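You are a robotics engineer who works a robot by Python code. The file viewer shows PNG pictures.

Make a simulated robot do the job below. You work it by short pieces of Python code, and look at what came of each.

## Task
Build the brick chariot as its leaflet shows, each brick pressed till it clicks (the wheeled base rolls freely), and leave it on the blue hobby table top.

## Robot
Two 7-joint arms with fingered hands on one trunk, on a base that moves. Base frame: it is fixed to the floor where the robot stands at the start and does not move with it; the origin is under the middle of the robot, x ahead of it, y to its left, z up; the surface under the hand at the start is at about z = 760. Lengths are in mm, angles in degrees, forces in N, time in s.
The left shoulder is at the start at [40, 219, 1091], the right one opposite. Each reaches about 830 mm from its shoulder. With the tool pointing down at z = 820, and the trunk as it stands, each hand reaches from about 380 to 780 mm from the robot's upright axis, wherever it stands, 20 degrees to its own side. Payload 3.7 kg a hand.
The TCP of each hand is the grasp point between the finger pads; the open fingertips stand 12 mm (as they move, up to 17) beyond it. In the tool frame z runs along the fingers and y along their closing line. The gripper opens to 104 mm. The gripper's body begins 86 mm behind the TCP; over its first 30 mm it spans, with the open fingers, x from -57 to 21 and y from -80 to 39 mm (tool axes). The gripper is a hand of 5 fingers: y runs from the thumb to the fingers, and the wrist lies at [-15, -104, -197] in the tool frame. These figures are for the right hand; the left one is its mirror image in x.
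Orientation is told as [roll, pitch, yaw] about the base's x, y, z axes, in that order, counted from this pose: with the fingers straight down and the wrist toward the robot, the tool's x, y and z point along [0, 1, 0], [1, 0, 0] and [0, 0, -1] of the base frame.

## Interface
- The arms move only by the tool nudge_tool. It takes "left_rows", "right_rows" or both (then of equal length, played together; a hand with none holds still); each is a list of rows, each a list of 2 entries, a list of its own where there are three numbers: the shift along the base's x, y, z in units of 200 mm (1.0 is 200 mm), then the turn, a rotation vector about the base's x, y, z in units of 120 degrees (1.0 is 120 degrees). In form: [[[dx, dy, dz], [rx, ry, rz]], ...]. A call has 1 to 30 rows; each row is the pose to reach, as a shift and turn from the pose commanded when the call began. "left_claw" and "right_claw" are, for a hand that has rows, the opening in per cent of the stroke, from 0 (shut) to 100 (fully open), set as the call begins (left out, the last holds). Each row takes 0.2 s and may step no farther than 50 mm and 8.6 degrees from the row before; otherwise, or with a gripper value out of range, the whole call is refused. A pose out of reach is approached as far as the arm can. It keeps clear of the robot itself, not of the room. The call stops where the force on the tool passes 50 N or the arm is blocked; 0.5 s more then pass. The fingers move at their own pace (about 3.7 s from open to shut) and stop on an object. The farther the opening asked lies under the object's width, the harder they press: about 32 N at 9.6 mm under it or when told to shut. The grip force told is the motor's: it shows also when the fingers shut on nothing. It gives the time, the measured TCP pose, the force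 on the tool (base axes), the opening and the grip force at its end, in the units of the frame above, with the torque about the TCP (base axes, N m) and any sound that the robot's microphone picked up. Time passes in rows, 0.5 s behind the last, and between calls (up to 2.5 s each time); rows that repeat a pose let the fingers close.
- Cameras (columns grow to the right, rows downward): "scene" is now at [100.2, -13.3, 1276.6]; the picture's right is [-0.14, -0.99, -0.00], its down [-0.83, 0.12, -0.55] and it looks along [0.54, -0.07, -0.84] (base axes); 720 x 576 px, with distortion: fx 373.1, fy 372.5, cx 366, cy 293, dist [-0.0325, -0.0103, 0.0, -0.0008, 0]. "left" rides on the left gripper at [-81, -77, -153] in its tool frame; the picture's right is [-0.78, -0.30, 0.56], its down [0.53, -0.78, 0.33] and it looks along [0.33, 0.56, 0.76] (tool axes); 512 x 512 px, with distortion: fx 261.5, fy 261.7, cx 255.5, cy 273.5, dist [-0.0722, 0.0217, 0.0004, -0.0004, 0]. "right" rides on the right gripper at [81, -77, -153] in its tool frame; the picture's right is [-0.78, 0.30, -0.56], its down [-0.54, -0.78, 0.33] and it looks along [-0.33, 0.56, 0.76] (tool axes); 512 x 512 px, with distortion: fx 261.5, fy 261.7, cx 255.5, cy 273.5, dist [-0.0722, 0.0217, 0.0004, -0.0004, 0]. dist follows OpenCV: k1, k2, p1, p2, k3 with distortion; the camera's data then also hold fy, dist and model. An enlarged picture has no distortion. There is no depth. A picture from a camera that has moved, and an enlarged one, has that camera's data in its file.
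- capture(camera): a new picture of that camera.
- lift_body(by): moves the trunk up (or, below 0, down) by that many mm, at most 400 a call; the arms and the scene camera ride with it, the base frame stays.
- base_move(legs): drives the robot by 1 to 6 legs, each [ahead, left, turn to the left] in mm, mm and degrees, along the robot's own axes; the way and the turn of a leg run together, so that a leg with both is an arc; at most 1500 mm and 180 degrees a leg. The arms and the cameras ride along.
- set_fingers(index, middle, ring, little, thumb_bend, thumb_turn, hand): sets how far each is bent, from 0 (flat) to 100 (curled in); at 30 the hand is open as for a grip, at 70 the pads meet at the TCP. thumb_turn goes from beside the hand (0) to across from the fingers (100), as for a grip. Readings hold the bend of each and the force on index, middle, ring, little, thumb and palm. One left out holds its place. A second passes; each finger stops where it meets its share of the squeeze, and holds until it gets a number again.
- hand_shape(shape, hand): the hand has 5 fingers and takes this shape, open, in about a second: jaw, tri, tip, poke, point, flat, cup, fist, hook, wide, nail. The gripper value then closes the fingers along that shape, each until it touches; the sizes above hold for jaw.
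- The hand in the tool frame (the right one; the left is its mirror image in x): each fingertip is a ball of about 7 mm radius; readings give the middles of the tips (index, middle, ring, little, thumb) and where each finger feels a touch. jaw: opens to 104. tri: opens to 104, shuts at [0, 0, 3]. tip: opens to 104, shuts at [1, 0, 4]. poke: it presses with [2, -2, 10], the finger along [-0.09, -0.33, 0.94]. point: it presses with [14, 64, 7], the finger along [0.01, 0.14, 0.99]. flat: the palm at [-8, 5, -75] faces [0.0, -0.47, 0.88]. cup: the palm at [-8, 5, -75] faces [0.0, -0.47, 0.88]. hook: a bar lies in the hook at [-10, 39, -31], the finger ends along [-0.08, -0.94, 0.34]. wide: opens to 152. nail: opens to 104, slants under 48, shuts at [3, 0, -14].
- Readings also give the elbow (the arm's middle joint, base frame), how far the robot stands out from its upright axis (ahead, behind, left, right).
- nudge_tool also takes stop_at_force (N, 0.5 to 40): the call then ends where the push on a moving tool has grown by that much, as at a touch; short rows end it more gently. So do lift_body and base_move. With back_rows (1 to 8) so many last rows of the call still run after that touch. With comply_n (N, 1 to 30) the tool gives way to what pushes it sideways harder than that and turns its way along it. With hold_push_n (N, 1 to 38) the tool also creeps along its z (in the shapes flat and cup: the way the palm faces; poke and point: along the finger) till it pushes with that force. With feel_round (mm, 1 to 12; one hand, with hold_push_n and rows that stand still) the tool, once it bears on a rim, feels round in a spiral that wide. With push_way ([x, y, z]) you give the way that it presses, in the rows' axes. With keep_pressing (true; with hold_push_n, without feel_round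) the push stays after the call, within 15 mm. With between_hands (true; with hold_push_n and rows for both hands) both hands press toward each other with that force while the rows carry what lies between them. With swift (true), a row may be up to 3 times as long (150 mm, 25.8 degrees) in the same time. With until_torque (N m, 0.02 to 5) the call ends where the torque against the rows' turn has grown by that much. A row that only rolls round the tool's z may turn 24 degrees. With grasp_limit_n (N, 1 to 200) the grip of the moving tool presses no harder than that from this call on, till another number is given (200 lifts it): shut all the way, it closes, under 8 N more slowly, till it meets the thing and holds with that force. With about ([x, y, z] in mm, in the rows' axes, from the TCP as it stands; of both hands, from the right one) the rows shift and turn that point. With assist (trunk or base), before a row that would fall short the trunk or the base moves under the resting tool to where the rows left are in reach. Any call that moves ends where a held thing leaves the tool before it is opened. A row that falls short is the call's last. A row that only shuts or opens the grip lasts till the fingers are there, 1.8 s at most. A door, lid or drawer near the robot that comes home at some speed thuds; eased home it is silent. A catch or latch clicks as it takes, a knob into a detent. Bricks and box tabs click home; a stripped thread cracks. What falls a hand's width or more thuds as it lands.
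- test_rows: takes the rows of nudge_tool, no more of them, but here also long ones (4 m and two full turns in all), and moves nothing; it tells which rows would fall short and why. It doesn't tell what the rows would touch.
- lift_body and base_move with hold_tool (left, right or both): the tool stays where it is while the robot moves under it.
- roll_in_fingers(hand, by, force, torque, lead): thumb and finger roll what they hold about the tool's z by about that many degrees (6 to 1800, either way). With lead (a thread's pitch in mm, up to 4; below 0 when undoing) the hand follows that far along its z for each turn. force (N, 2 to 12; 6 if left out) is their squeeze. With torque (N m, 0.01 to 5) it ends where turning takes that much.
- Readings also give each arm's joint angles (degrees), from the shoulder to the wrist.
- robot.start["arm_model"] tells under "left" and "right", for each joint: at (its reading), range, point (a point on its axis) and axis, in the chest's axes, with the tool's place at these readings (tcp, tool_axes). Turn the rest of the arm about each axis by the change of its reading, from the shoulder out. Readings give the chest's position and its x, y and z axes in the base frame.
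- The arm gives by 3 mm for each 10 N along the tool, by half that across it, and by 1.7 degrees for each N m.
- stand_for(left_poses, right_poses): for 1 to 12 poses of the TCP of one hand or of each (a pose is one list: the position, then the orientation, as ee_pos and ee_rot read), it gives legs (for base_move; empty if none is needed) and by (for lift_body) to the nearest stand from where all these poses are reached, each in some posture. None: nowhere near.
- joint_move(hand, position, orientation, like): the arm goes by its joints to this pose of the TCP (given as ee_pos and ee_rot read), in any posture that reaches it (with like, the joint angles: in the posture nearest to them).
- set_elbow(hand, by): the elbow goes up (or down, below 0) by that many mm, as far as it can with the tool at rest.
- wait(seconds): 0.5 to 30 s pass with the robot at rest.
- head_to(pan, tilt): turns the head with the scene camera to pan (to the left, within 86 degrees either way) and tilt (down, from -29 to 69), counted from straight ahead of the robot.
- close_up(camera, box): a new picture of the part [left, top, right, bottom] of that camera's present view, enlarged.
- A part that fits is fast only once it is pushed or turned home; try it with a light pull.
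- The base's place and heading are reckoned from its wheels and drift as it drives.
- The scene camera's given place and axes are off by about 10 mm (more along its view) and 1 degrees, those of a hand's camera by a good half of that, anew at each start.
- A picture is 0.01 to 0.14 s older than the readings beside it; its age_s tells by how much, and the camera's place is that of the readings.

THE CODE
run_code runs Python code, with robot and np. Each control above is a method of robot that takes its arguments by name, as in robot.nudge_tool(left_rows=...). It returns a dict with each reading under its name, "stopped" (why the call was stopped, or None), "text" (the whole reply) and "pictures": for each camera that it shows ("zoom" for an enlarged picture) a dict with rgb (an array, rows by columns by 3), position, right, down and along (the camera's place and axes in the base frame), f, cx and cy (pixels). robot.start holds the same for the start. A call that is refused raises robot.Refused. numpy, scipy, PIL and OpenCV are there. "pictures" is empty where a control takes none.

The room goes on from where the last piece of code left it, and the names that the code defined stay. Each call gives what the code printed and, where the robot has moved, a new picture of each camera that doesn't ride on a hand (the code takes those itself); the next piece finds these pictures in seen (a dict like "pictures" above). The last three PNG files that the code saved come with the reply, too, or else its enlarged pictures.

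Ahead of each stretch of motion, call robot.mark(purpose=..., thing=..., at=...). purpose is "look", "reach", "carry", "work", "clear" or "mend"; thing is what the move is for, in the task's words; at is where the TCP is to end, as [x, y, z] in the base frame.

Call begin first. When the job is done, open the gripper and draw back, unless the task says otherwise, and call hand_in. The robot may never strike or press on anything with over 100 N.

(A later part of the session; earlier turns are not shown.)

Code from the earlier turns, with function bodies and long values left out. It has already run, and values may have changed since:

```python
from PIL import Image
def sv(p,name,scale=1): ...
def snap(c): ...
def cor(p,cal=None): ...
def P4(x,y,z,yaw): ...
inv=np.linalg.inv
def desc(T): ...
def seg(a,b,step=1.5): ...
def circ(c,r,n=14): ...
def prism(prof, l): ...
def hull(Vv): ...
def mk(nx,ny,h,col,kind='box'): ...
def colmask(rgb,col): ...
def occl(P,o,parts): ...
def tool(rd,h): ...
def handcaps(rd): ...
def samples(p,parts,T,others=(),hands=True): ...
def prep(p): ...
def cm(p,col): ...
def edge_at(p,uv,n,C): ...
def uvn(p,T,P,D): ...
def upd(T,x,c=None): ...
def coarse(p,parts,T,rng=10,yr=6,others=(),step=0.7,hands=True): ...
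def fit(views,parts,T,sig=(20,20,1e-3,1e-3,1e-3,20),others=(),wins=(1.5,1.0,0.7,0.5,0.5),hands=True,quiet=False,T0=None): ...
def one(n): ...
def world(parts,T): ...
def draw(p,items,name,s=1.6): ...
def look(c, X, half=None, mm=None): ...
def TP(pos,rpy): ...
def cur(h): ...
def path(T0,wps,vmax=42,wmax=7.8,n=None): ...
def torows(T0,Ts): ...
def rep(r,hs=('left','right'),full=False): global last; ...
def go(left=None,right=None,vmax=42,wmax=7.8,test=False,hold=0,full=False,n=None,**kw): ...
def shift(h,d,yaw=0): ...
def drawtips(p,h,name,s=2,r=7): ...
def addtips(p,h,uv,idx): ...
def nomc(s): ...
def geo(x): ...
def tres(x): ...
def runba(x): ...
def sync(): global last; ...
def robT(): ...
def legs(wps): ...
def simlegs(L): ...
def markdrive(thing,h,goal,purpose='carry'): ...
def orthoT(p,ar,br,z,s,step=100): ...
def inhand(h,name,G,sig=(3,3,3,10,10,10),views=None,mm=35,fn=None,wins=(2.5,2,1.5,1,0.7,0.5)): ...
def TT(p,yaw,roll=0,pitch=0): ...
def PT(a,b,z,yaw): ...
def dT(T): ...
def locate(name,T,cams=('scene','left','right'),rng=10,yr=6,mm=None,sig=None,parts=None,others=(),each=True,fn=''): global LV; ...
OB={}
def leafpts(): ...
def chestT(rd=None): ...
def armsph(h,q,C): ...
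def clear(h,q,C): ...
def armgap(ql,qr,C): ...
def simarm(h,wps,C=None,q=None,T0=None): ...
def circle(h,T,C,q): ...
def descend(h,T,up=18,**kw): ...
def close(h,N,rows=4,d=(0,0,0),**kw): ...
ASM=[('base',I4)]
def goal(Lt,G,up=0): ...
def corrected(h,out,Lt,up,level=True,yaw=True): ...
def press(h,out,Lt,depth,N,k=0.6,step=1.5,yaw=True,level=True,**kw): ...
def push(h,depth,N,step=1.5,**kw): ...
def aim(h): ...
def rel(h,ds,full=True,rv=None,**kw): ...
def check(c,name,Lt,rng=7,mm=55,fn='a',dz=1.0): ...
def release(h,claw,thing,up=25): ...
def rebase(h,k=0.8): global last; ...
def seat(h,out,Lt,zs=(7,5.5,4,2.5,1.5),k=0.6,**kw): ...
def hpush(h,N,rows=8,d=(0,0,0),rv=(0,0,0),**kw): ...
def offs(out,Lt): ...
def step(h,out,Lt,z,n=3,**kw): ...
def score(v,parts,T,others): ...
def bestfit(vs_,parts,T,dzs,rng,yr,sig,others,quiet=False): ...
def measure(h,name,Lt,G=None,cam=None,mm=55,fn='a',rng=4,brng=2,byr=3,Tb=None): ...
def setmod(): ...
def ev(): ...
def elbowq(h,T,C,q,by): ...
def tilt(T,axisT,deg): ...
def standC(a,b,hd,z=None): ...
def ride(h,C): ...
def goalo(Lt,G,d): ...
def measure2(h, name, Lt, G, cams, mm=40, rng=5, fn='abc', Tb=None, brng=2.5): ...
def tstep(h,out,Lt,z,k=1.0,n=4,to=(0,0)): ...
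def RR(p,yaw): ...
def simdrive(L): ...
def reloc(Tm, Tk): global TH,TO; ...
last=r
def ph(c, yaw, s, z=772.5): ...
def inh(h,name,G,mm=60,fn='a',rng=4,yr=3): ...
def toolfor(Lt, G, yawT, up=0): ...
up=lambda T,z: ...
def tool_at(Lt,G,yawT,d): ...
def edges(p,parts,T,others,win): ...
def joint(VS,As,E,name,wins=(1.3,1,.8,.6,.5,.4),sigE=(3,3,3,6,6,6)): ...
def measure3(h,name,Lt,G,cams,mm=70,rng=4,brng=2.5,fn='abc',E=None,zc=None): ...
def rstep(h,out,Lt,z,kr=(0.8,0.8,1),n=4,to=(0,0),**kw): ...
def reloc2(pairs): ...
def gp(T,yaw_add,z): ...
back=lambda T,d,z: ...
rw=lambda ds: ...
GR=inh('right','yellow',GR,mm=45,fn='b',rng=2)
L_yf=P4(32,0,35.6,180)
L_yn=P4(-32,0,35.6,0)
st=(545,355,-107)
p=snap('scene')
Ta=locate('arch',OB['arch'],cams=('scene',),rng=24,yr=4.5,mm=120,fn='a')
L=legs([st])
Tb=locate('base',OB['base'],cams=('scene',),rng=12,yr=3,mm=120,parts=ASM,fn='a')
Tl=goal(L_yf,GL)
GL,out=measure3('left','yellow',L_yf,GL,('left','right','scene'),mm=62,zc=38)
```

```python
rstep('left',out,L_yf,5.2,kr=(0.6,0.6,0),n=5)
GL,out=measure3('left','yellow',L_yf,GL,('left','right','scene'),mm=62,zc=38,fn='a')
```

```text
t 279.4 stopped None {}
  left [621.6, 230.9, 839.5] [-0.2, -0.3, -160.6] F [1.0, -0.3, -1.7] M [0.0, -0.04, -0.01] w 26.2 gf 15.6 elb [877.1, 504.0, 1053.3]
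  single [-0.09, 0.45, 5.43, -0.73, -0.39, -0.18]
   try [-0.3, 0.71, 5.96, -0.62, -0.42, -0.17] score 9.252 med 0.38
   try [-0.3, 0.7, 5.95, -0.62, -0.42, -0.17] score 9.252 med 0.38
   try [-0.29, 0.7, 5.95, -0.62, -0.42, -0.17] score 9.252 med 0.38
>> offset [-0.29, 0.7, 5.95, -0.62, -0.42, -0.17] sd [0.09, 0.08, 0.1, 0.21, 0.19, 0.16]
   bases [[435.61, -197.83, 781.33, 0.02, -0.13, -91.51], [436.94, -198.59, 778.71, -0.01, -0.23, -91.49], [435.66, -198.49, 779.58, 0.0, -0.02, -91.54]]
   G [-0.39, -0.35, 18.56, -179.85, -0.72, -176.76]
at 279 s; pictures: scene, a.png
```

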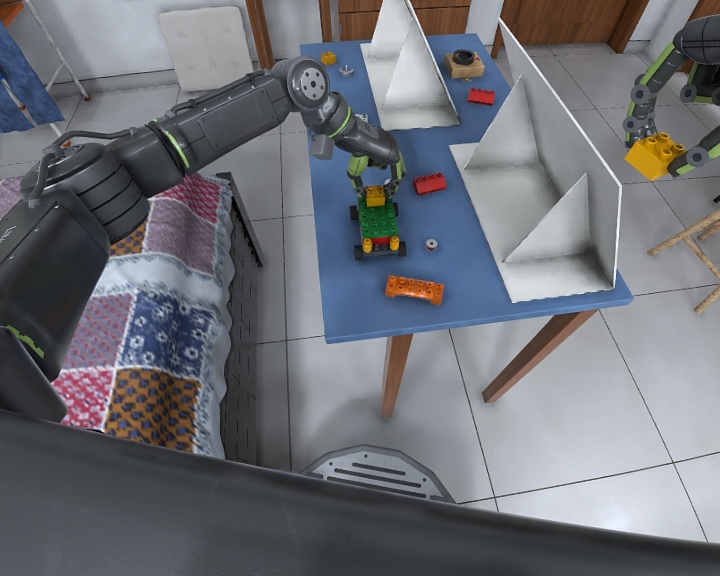

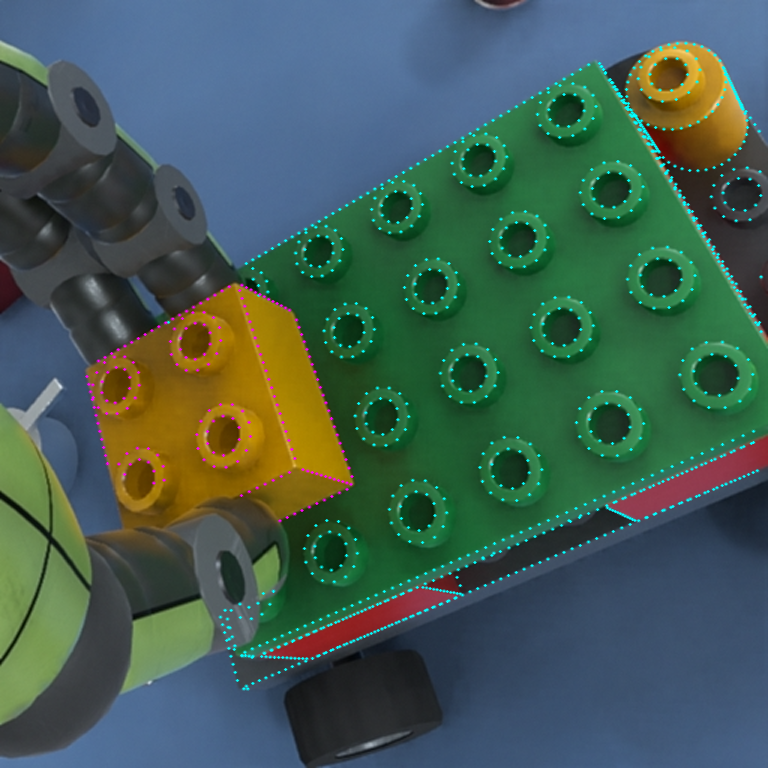

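```python
tstep('left',out,L_yf,4.7,k=0.9)
GL,out=measure3('left','yellow',L_yf,GL,('left','right','scene'),mm=62,zc=38,fn='a')
```

```text
t 280.3 stopped None {}
  left [620.3, 230.9, 839.6] [-0.2, -0.3, -160.6] F [-0.8, -0.1, -0.4] M [0.0, 0.0, 0.0] w 26.2 gf 15.8 elb [876.3, 505.2, 1053.8]
  single [-0.2, -0.7, 4.16, -0.74, -0.49, -0.21]
   try [-0.45, -0.4, 4.71, -0.63, -0.48, -0.2] score 9.268 med 0.36
   try [-0.45, -0.4, 4.71, -0.63, -0.48, -0.2] score 9.269 med 0.36
   try [-0.44, -0.4, 4.71, -0.63, -0.47, -0.2] score 9.269 med 0.36
>> offset [-0.45, -0.4, 4.71, -0.63, -0.48, -0.2] sd [0.08, 0.08, 0.1, 0.2, 0.18, 0.16]
   bases [[434.57, -197.81, 780.5, 0.02, -0.1, -91.5], [437.28, -198.88, 778.28, 0.02, -0.23, -91.46], [435.7, -198.63, 779.59, -0.01, -0.02, -91.53]]
   G [-0.4, -0.37, 18.54, -179.85, -0.75, -176.73]
at 280 s; pictures: scene, a.png
```

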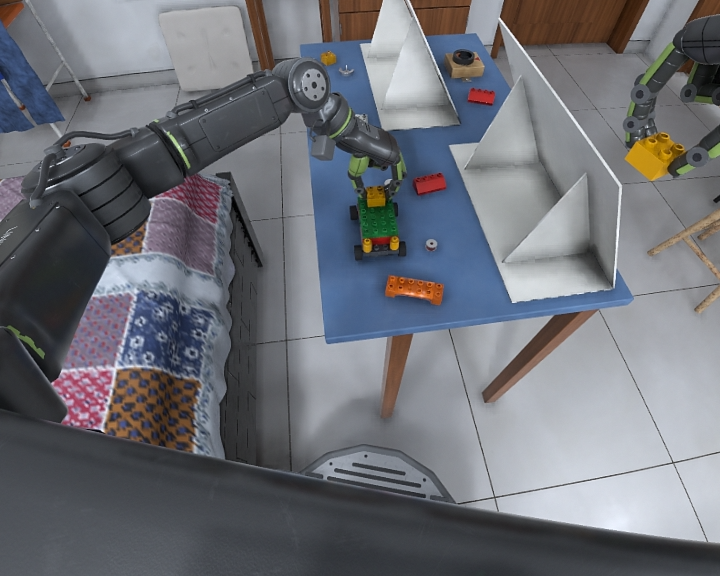

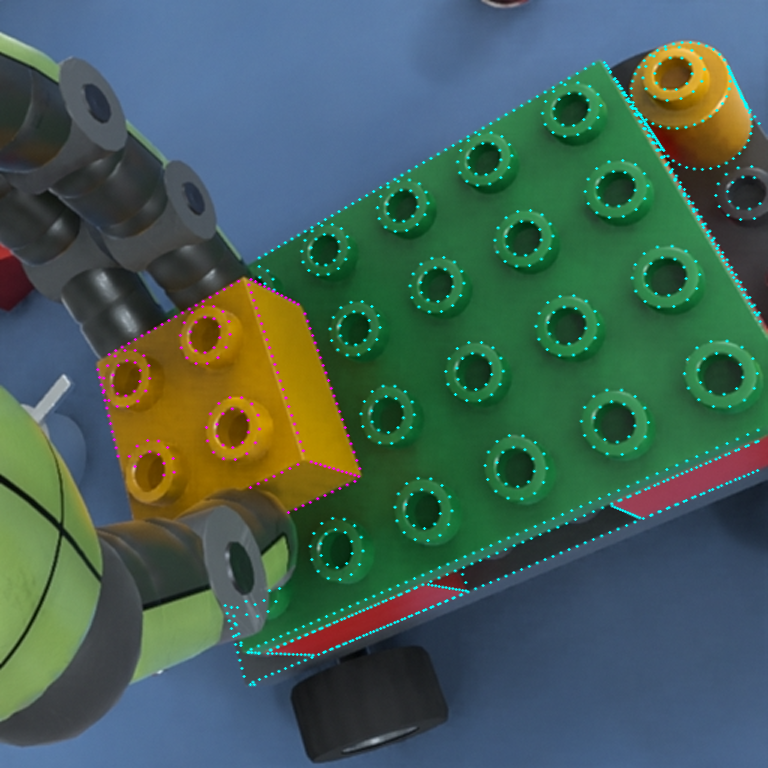

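```python
def enter(h,out,Lt,depth=4.5,k=0.7,**kw):
    o=offs(out,Lt);d=OB['base'][:3,:3]@[-k*o[0],-k*o[1],0]
    return rel(h,[d*0.7,d+(0,0,-0.3)]+[d+(0,0,-depth*f) for f in (0.22,0.45,0.72,1.0)],**kw)
robot.mark(purpose='work',thing='far yellow 2x2 brick',at=(cur('left')[:3,3]-[0,0,4.7]).round(1).tolist())
enter('left',out,L_yf)
GL,out=measure3('left','yellow',L_yf,GL,('left','right','scene'),mm=62,zc=38,fn='a')
```

```text
t 281.9 stopped None {}
  left [621.3, 228.3, 838.3] [0.0, -0.5, -160.7] F [0.1, 1.1, 6.6] M [0.01, -0.04, 0.0] w 26.3 gf 15.9 elb [876.4, 504.7, 1052.2]
    tips [[-9.5, 19.1, 4.0], [7.4, 20.1, 2.6], [24.6, -3.7, -65.1], [36.3, -6.3, -70.8], [0.3, -21.7, 2.9]] ff [7.6, 7.9, 0.0, 0.0, 16.0, 0.0] q [68.9, 25.6, -72.3, 63.0, 94.4, -59.2, -43.7]
  single [-0.35, -0.46, 3.31, -0.47, -1.09, -0.15]
   try [-0.63, -0.13, 3.97, -0.4, -1.08, -0.09] score 9.306 med 0.38
   try [-0.63, -0.13, 3.97, -0.4, -1.08, -0.1] score 9.306 med 0.38
   try [-0.63, -0.13, 3.96, -0.4, -1.08, -0.09] score 9.307 med 0.37
>> offset [-0.63, -0.13, 3.96, -0.4, -1.08, -0.09] sd [0.09, 0.08, 0.1, 0.21, 0.19, 0.17]
   bases [[435.29, -199.45, 780.77, 0.06, -0.18, -91.44], [437.14, -200.78, 778.39, 0.01, -0.22, -91.47], [435.71, -200.78, 779.36, -0.02, -0.02, -91.53]]
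   G [-0.26, -0.49, 18.01, 179.77, -1.23, -176.82]
at 282 s; pictures: scene, a.png
```

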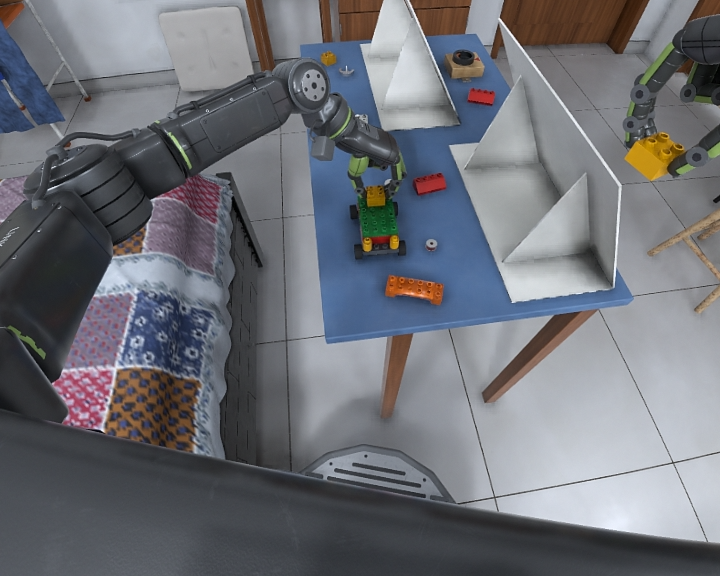

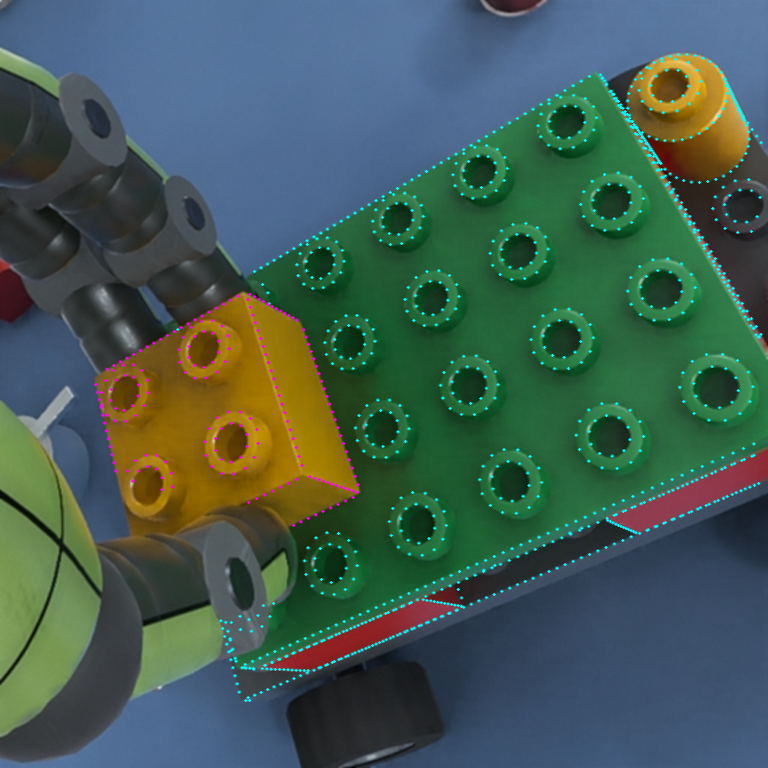

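```python
robot.mark(purpose='mend',thing='far yellow 2x2 brick',at=(cur('left')[:3,3]+[0,0,1]).round(1).tolist())
dx=OB['base'][:3,0]
rel('left',[(0,0,2),(0,0,3.8),dx*0.2+(0,0,4.6),dx*0.7+(0,0,4.6),dx*0.9+(0,0,4.4)],full=False)
GL,out=measure3('left','yellow',L_yf,GL,('left','right','scene'),mm=62,zc=38,fn='a')
```

```text
t 283.4 stopped None {}
  left [622.3, 227.5, 840.3] [-0.2, -0.4, -160.7] F [-0.9, -0.3, 0.5] M [0.04, 0.01, -0.02] w 26.3 gf 15.6 elb [878.9, 502.1, 1052.8]
  single [0.59, -0.04, 3.68, -0.78, -0.57, -0.09]
   try [0.28, 0.39, 4.42, -0.59, -0.58, 0.02] score 9.261 med 0.37
   try [0.29, 0.39, 4.42, -0.59, -0.59, 0.02] score 9.261 med 0.38
   try [0.29, 0.39, 4.41, -0.6, -0.58, 0.01] score 9.261 med 0.38
>> offset [0.28, 0.39, 4.42, -0.59, -0.58, 0.02] sd [0.09, 0.08, 0.1, 0.21, 0.19, 0.16]
   bases [[434.66, -199.9, 780.56, 0.01, -0.1, -91.58], [437.19, -200.28, 778.45, 0.04, -0.24, -91.47], [435.6, -200.32, 779.2, -0.03, -0.02, -91.51]]
   G [-0.46, -0.51, 18.39, -179.9, -0.87, -176.94]
at 283 s; pictures: scene, a.png
```

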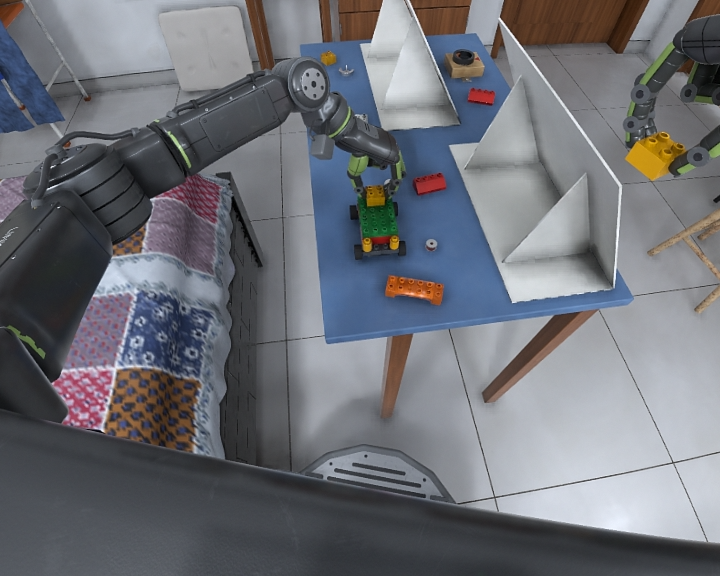

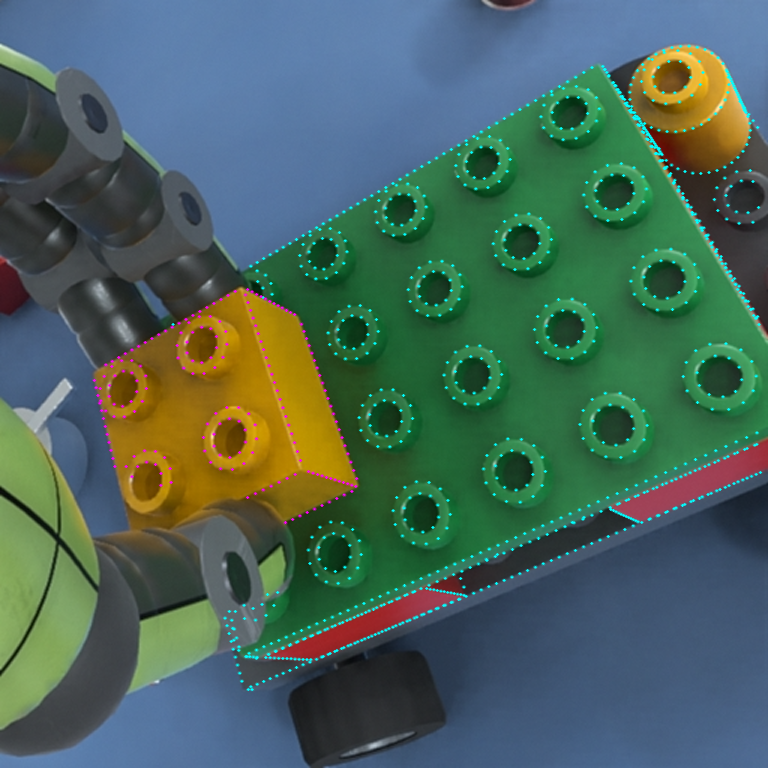

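```python
robot.mark(purpose='work',thing='far yellow 2x2 brick',at=(cur('left')[:3,3]-[0,0,4.7]).round(1).tolist())
rel('left',[(0,0,-z) for z in (0.6,1.4,2.4,3.5,4.5)])
GL,out=measure3('left','yellow',L_yf,GL,('left','right','scene'),mm=62,zc=38,fn='a')
```

```text
t 284.5 stopped None {}
  left [621.3, 228.5, 838.1] [-0.1, -0.4, -160.7] F [0.6, 0.0, 4.5] M [0.03, -0.01, 0.01] w 26.1 gf 16.1 elb [873.1, 504.5, 1050.5]
    tips [[-9.5, 19.1, 4.0], [9.3, 20.3, 3.6], [24.6, -3.7, -65.1], [36.3, -6.3, -70.8], [0.3, -21.7, 2.9]] ff [7.9, 7.1, 0.0, 0.0, 15.6, 0.1] q [68.8, 25.5, -72.2, 62.7, 94.3, -59.4, -43.9]
  single [0.85, -0.43, 2.36, -0.46, -0.04, -0.06]
   try [0.55, -0.04, 3.07, -0.31, -0.05, 0.06] score 9.288 med 0.37
   try [0.55, -0.05, 3.07, -0.31, -0.04, 0.05] score 9.288 med 0.37
   try [0.55, -0.05, 3.06, -0.32, -0.05, 0.05] score 9.288 med 0.37
>> offset [0.55, -0.05, 3.07, -0.31, -0.04, 0.05] sd [0.09, 0.08, 0.1, 0.21, 0.19, 0.16]
   bases [[435.21, -197.72, 779.67, 0.04, -0.15, -91.5], [437.34, -199.86, 778.29, 0.02, -0.24, -91.47], [435.75, -199.44, 779.69, -0.06, -0.01, -91.54]]
   G [-0.45, -0.48, 18.17, 179.73, -0.25, -176.99]
at 284 s; pictures: scene, a.png
```

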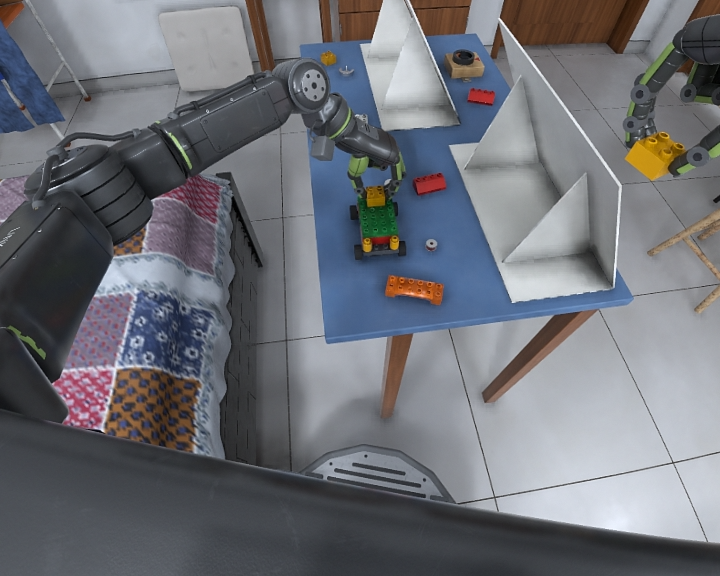

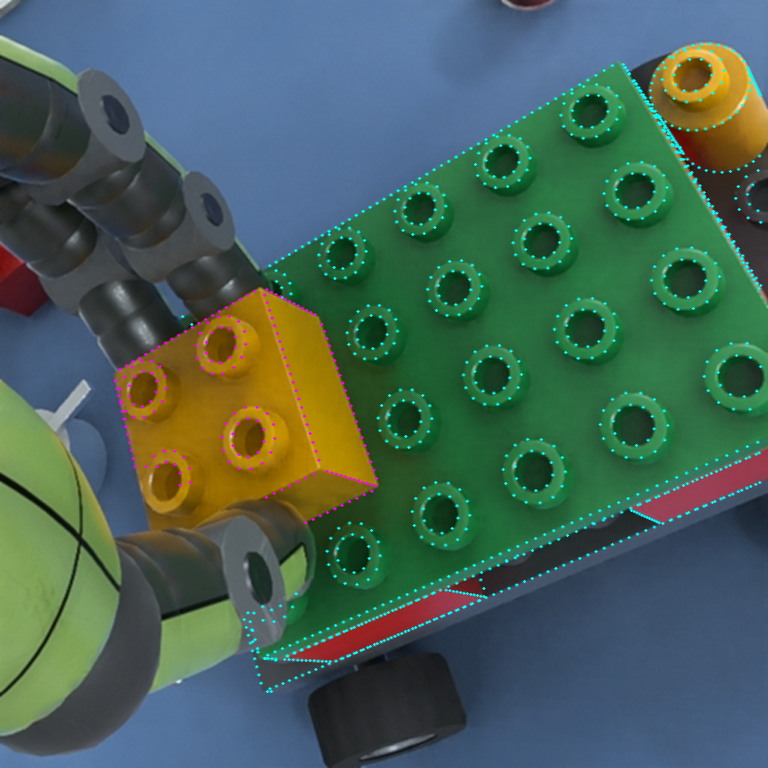

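```python
r=hpush('left',20,rows=8,grasp_limit_n=26)
GL,out=measure3('left','yellow',L_yf,GL,('left','right','scene'),mm=62,zc=38,fn='abc')
```

```text
t 286.2 stopped None {'left_mean force': [2.79, 0.6, 15.57], 'right_mean force': [0.0, 0.06, 0.22], 'heard': 'click'}
  left [620.9, 226.6, 833.2] [0.0, -0.5, -160.4] F [4.5, 1.2, 19.6] M [0.05, -0.14, 0.0] w 24.6 gf 26.2 elb [872.3, 504.2, 1048.5]
    tips [[-8.9, 17.9, 4.0], [8.4, 20.1, 2.8], [24.6, -3.7, -65.1], [36.3, -6.3, -70.8], [0.3, -21.7, 2.9]] ff [14.0, 12.2, 0.0, 0.1, 30.8, 0.1] q [68.3, 24.8, -71.9, 61.3, 94.1, -59.0, -44.6]
  single [0.86, -0.41, -0.78, -0.31, -0.59, 0.23]
   try [0.45, -0.04, -0.19, -0.1, -0.33, 0.29] score 9.248 med 0.37
   try [0.46, -0.04, -0.19, -0.11, -0.33, 0.29] score 9.247 med 0.37
   try [0.46, -0.04, -0.2, -0.11, -0.33, 0.29] score 9.248 med 0.37
>> offset [0.45, -0.04, -0.19, -0.1, -0.33, 0.29] sd [0.1, 0.1, 0.11, 0.25, 0.21, 0.18]
   bases [[435.71, -199.66, 781.08, 0.1, -0.17, -91.49], [437.83, -201.67, 777.6, -0.01, -0.17, -91.49], [435.66, -200.96, 779.47, -0.05, -0.07, -91.55]]
   G [-0.36, -1.12, 16.85, 179.45, -0.41, -176.89]
at 286 s; pictures: scene, a.png, b.png, c.png
```

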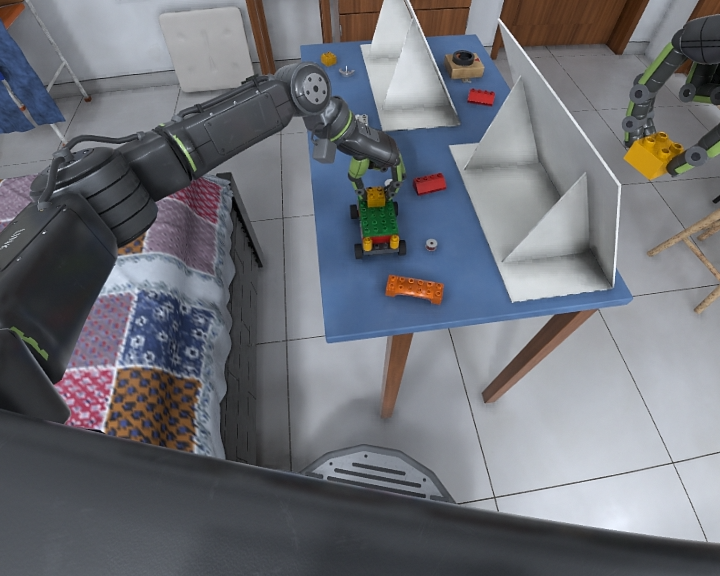

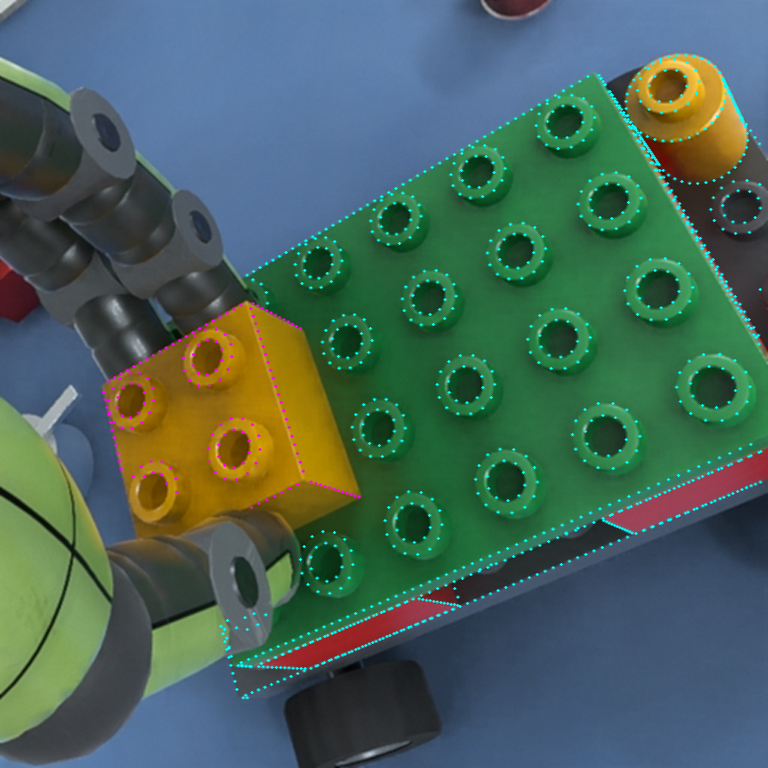

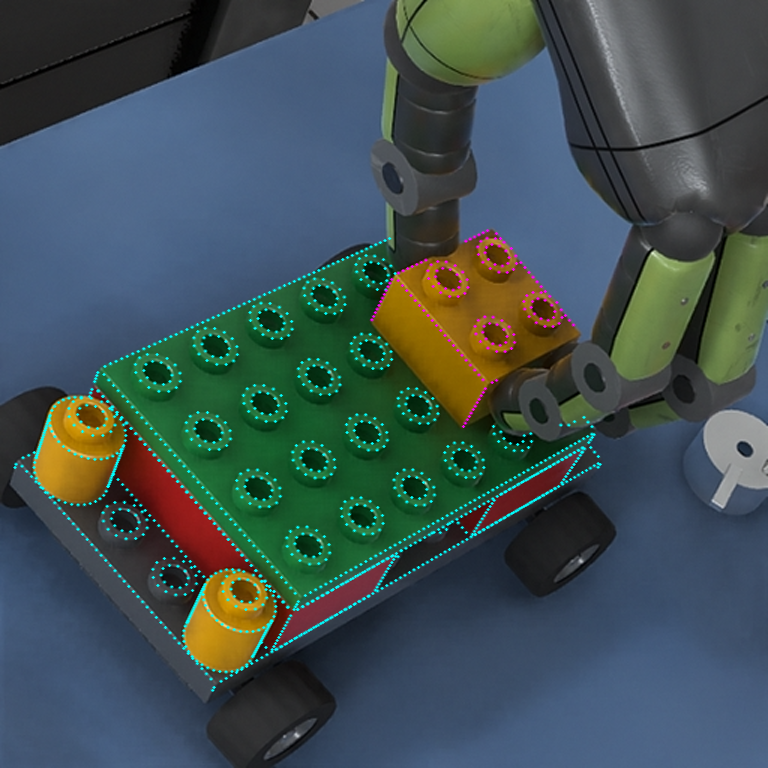

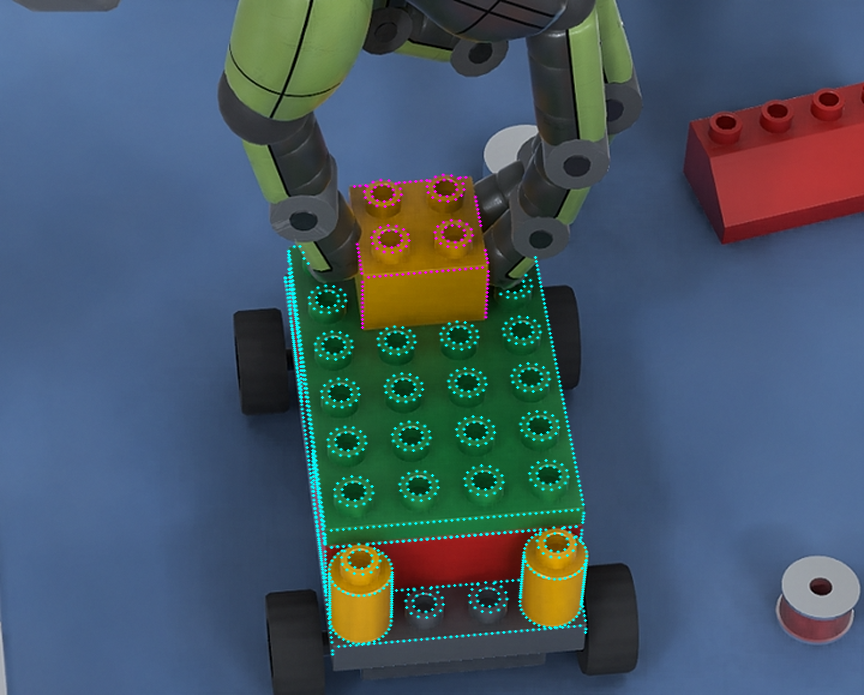

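```python
ASM.append(('yellow',L_yf))
release('left',46,'far yellow 2x2 brick',up=30)
Tw=TT((595,-110,940),220)
robot.mark(purpose='clear',thing='far yellow 2x2 brick',at=Tw[:3,3].round(1).tolist())
r=go(left=[shift('left',(0,0,25)),Tw]);sync()
OB['base']=locate('base',OB['base'],cams=('scene',),rng=6,yr=1.5,mm=90,parts=ASM,fn='a')
Tr=toolfor(L_yn,GR,-3.3)
qr=simarm('right',[TT((445,-155,960),-15),up(Tr,9)]);print(armgap(last['left_joint angles'],qr,chestT()))
```

```text
aim - measured [  0.4   0.8 -12.1]
t 288.0 stopped None {}
  left [620.9, 229.2, 833.2] [-0.2, -0.1, -160.5] F [-1.3, -0.5, 2.3] M [-0.04, -0.03, 0.01] w 23.7 gf 26.9 elb [874.7, 506.0, 1051.1]
t 290.0 stopped None {}
  left [621.2, 228.4, 865.0] [-0.2, -0.1, -160.5] F [-0.2, 0.5, -0.4] M [-0.01, 0.0, 0.0] w 48.5 gf 0.1 elb [877.5, 501.5, 1059.6]
t 292.1 stopped None {}
  left [739.1, 393.5, 938.7] [0.0, -0.3, -122.3] F [0.5, 0.6, 0.3] M [0.04, 0.0, 0.04] w 48.5 gf 0.0 elb [1042.2, 651.9, 1112.1]
yellow [612.83, 260.43, 780.8, -0.0, 0.0, -73.44] inl 1303/1613 med 0.40 sd [0.02, 0.03, 0.0, 0.0, 0.0, 0.03]
   in T [436.4, -198.87, 780.8, -0.0, 0.0, -91.29]
right err 0 clear 32 elbowT [ 224.   99. 1038.] q [ 67.   3. -65.  52.  91. -76. -65.]
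74.4540243752491
at 292 s; pictures: scene, a.png
```

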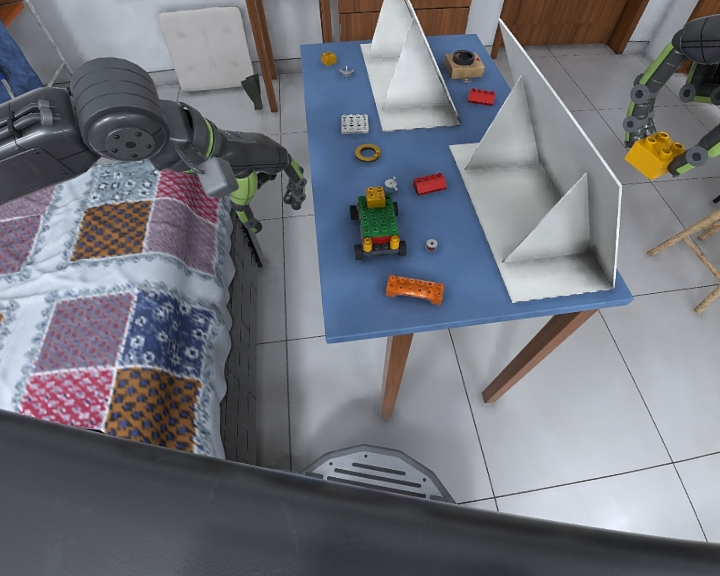

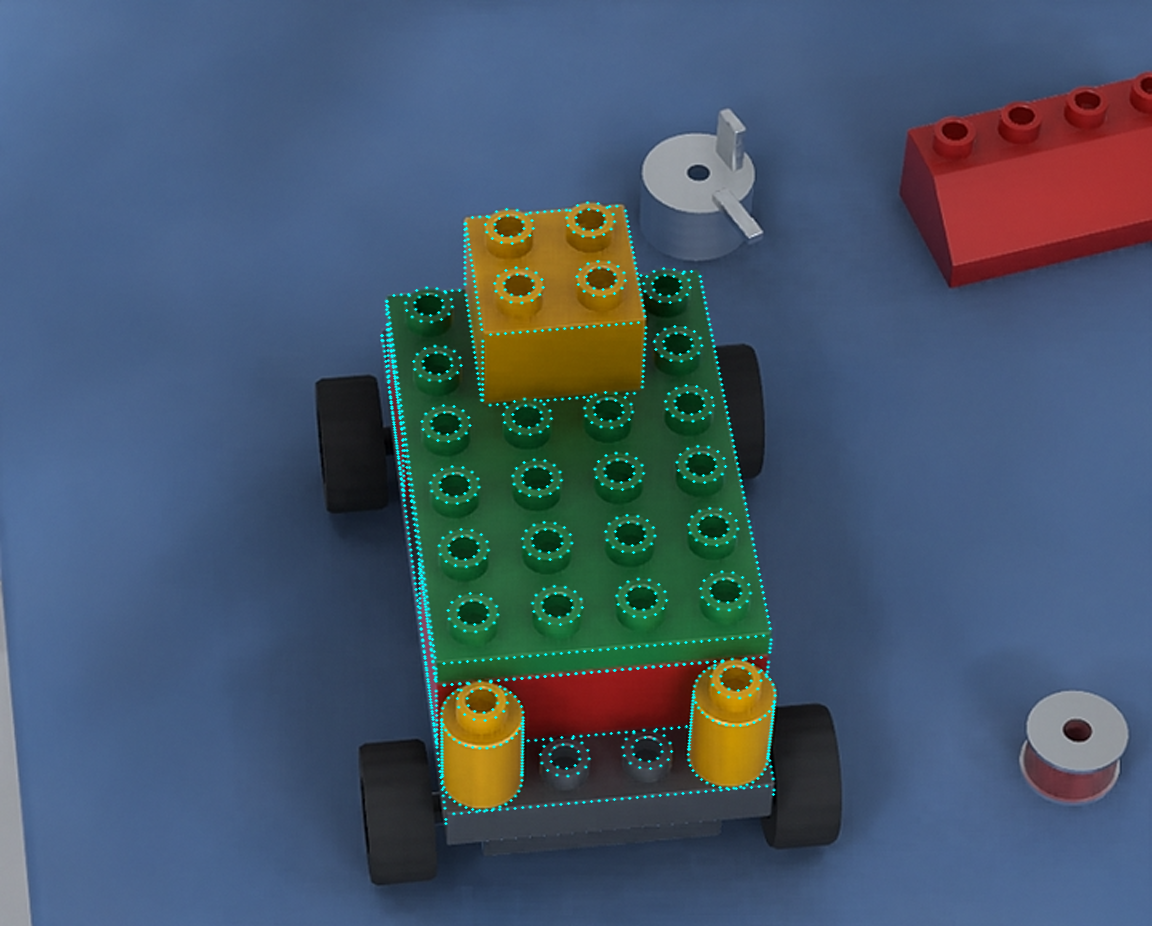

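```python
def partcheck(i,cams,**kw):
    global ASM
    A0=list(ASM);B0=OB['base'].copy();n,L=A0[i];ASM=A0[:i]+A0[i+1:]
    try: _,o=measure3('left',n,L,None,cams,E=up(L,0.3),**kw)
    finally: ASM=A0;OB['base']=B0
    return offs(o,L)
print([n for n,_ in ASM])
partcheck(6,('left','right','scene'),mm=75,zc=30,fn='abc');partcheck(5,('left','right','scene'),mm=75,zc=30,fn='')
```

```text
['base', 'red', 'red', 'round', 'round', 'green', 'yellow']
  single [0.81, -0.55, -0.67, -0.22, 0.04, -0.07]
   try [0.31, -0.05, 0.06, -0.09, -0.18, 0.29] score 9.261 med 0.35
   try [0.31, -0.05, 0.05, -0.09, -0.18, 0.29] score 9.261 med 0.35
   try [0.31, -0.05, 0.05, -0.09, -0.18, 0.29] score 9.261 med 0.35
>> offset [0.31, -0.05, 0.05, -0.09, -0.18, 0.29] sd [0.1, 0.06, 0.09, 0.16, 0.18, 0.14]
   bases [[435.81, -201.64, 779.18, 0.0, -0.22, -90.89], [437.03, -200.74, 778.4, 0.01, -0.19, -91.38], [436.1, -200.08, 779.46, -0.06, -0.03, -91.27]]
   G [-9.19, 201.27, 124.44, 179.98, -0.12, -139.46]
  single [-0.27, 0.18, 0.05, 0.05, 0.02, -0.02]
   try [-0.08, 0.01, -0.22, -0.05, -0.14, 0.01] score 9.368 med 0.35
   try [-0.08, 0.01, -0.22, -0.05, -0.14, 0.01] score 9.368 med 0.35
   try [-0.08, 0.01, -0.22, -0.05, -0.14, 0.01] score 9.368 med 0.35
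>> offset [-0.08, 0.01, -0.22, -0.05, -0.14, 0.01] sd [0.05, 0.03, 0.06, 0.09, 0.07, 0.04]
   bases [[436.0, -201.35, 779.66, 0.06, -0.0, -90.93], [437.0, -200.54, 778.8, 0.05, -0.04, -91.35], [436.21, -200.09, 779.7, -0.03, 0.02, -91.27]]
   G [-33.7, 179.8, 130.6, 179.87, 0.14, -139.15]
at 292 s; pictures: a.png, b.png, c.png
```

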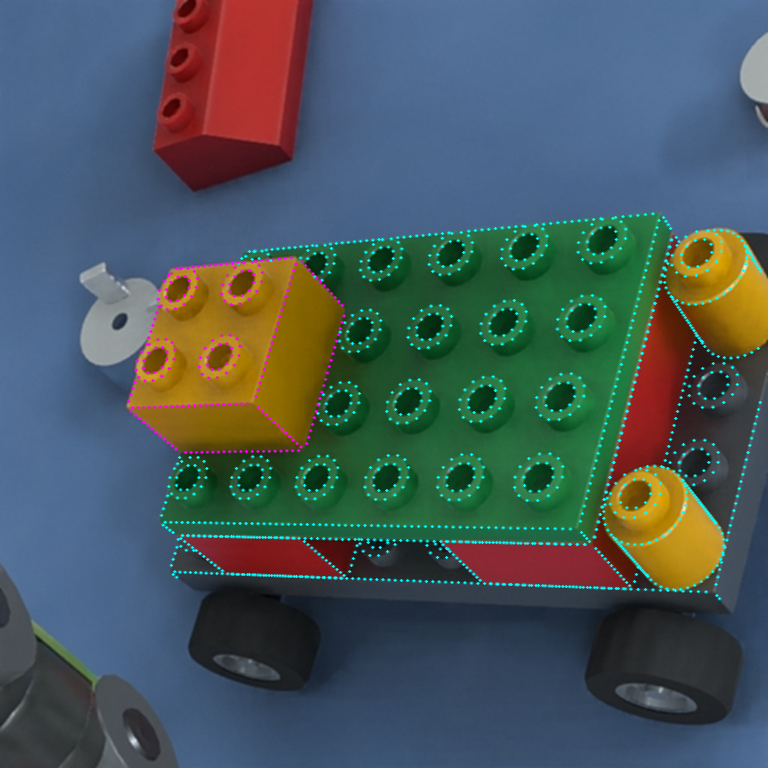

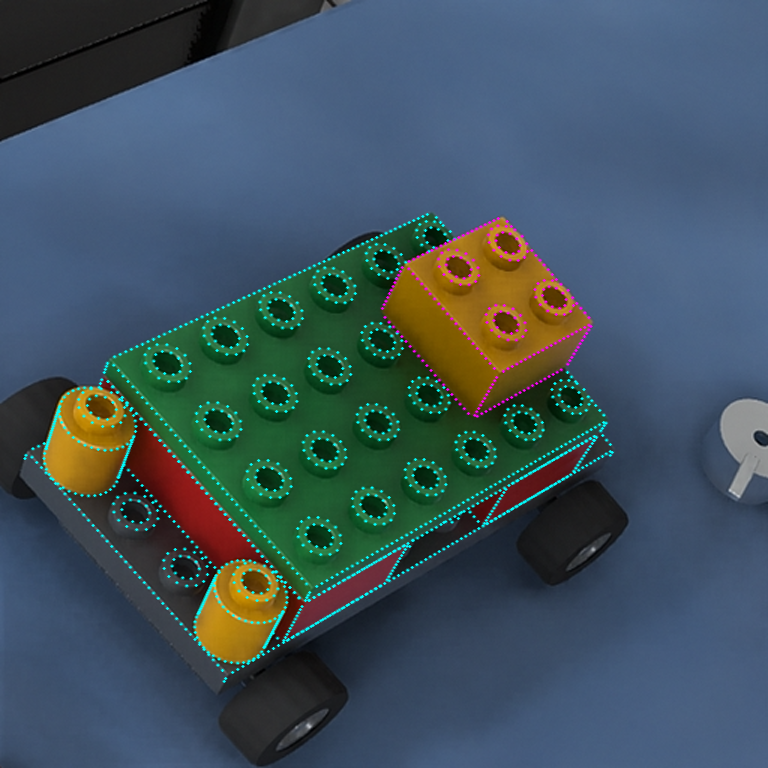

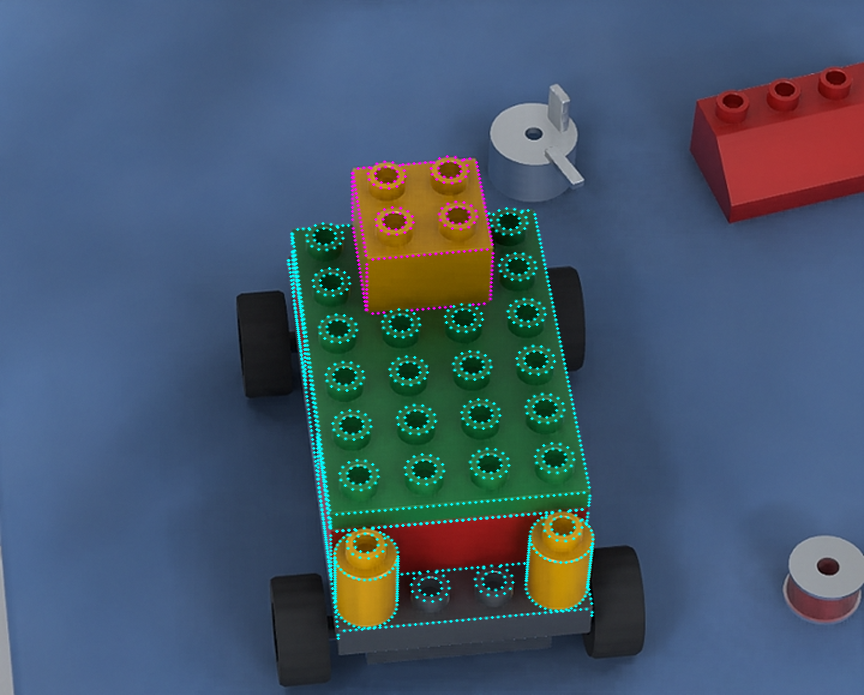

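```python
Tr=toolfor(P4(-32+1.0,0,35.6,0),GR,-3.3)
robot.mark(purpose='carry',thing='near yellow 2x2 brick',at=Tr[:3,3].round(1).tolist())
r=go(right=[TT((445,-155,960),-15),up(Tr,9)],hold=1,vmax=36);sync()
GR,out=measure3('right','yellow',L_yn,GR,('right','left','scene'),mm=62,zc=38,fn='abc')
```

```text
t 295.9 stopped None {}
  right [602.0, 291.6, 845.0] [0.1, 0.2, 14.6] F [1.0, -0.3, 0.0] M [0.01, -0.03, -0.02] w 24.8 gf 16.4 elb [320.1, 479.6, 1034.0]
  single [-0.61, -1.34, 9.84, 0.33, -2.57, 0.02]
   try [-0.75, -1.6, 10.27, -0.03, -2.35, 0.1] score 8.121 med 0.39
   try [-0.75, -1.61, 10.27, -0.04, -2.35, 0.11] score 8.121 med 0.39
   try [-0.75, -1.6, 10.27, -0.04, -2.34, 0.11] score 8.121 med 0.39
>> offset [-0.75, -1.6, 10.27, -0.04, -2.34, 0.11] sd [0.08, 0.08, 0.1, 0.21, 0.18, 0.14]
   bases [[437.24, -199.46, 781.0, -0.05, 0.17, -91.16], [436.66, -199.6, 779.25, 0.25, 0.26, -91.29], [436.32, -199.91, 779.6, 0.03, 0.29, -91.28]]
   G [-1.32, 0.04, 19.68, 179.95, 2.25, 177.88]
at 296 s; pictures: scene, a.png, b.png, c.png
```

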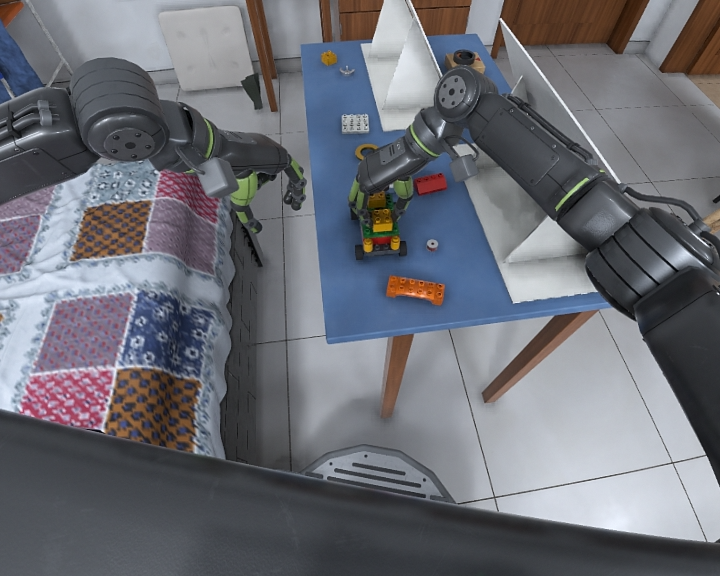

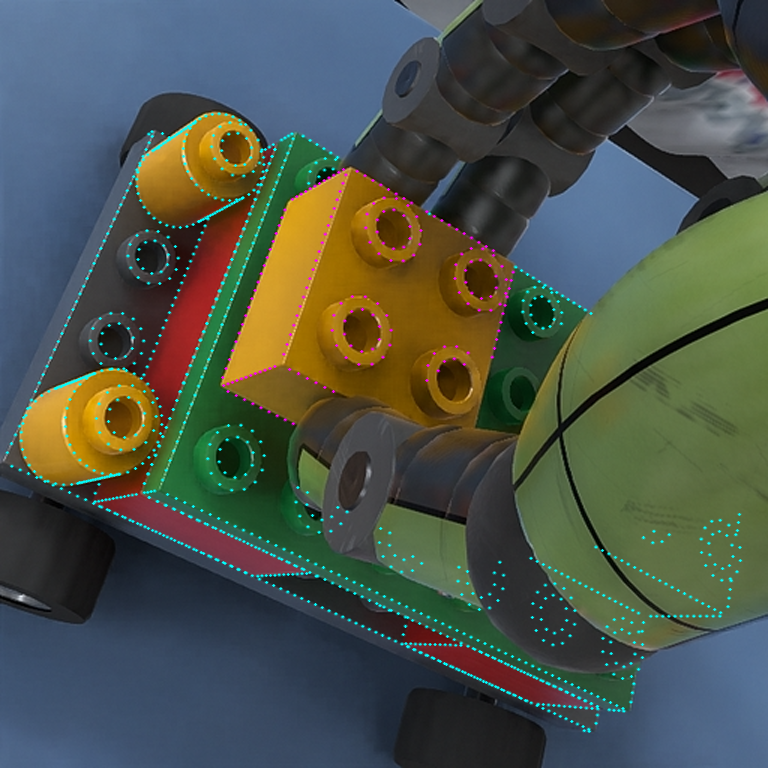

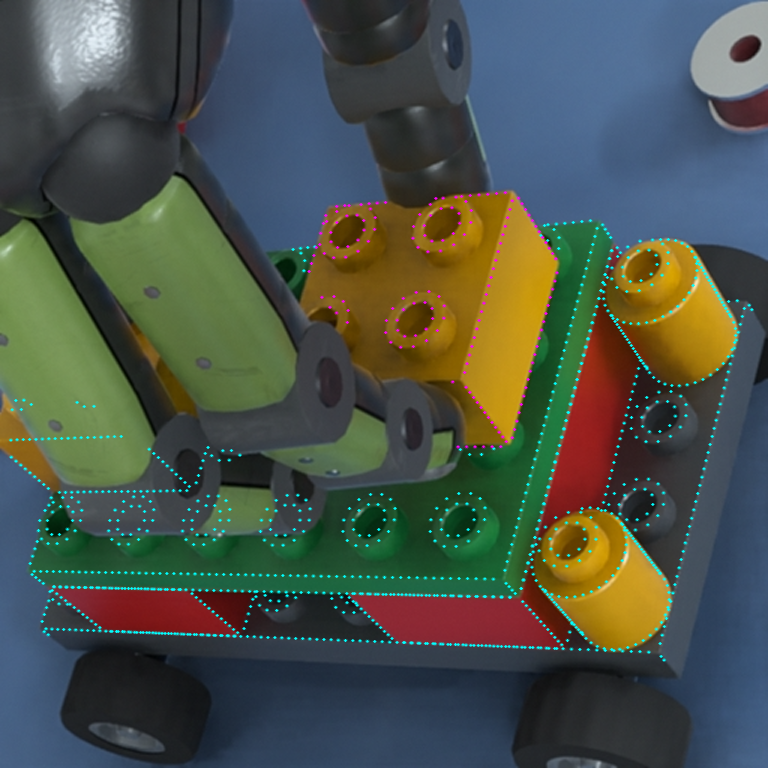

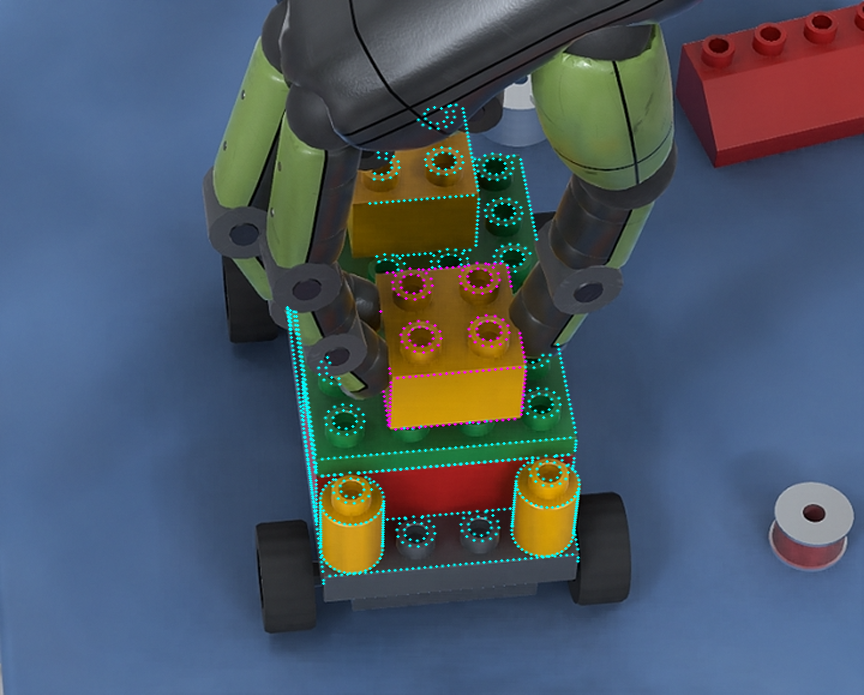

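```python
rstep('right',out,L_yn,5.6,kr=(0,0.75,0),n=6,to=(0.0,-0.3))
GR,out=measure3('right','yellow',L_yn,GR,('right','left','scene'),mm=62,zc=38,fn='a')
```

```text
t 297.4 stopped None {}
  right [604.2, 290.7, 841.6] [2.0, 0.2, 14.6] F [1.2, -0.1, 0.4] M [-0.01, 0.0, 0.0] w 24.8 gf 16.3 elb [332.1, 476.1, 1039.7]
  single [0.23, 0.11, 5.7, 0.4, -0.7, 0.09]
   try [0.22, -0.02, 5.78, 0.02, -0.56, 0.14] score 8.117 med 0.39
   try [0.22, -0.02, 5.78, 0.02, -0.56, 0.14] score 8.117 med 0.39
   try [0.22, -0.02, 5.77, 0.03, -0.56, 0.14] score 8.117 med 0.39
>> offset [0.22, -0.02, 5.77, 0.03, -0.56, 0.14] sd [0.07, 0.08, 0.09, 0.22, 0.18, 0.14]
   bases [[437.16, -200.4, 779.65, -0.08, 0.27, -91.29], [436.93, -199.57, 779.28, 0.23, 0.22, -91.26], [436.58, -199.86, 779.72, 0.2, 0.31, -91.2]]
   G [-1.47, 0.16, 19.9, 179.95, 2.33, 177.87]
at 297 s; pictures: scene, a.png
```

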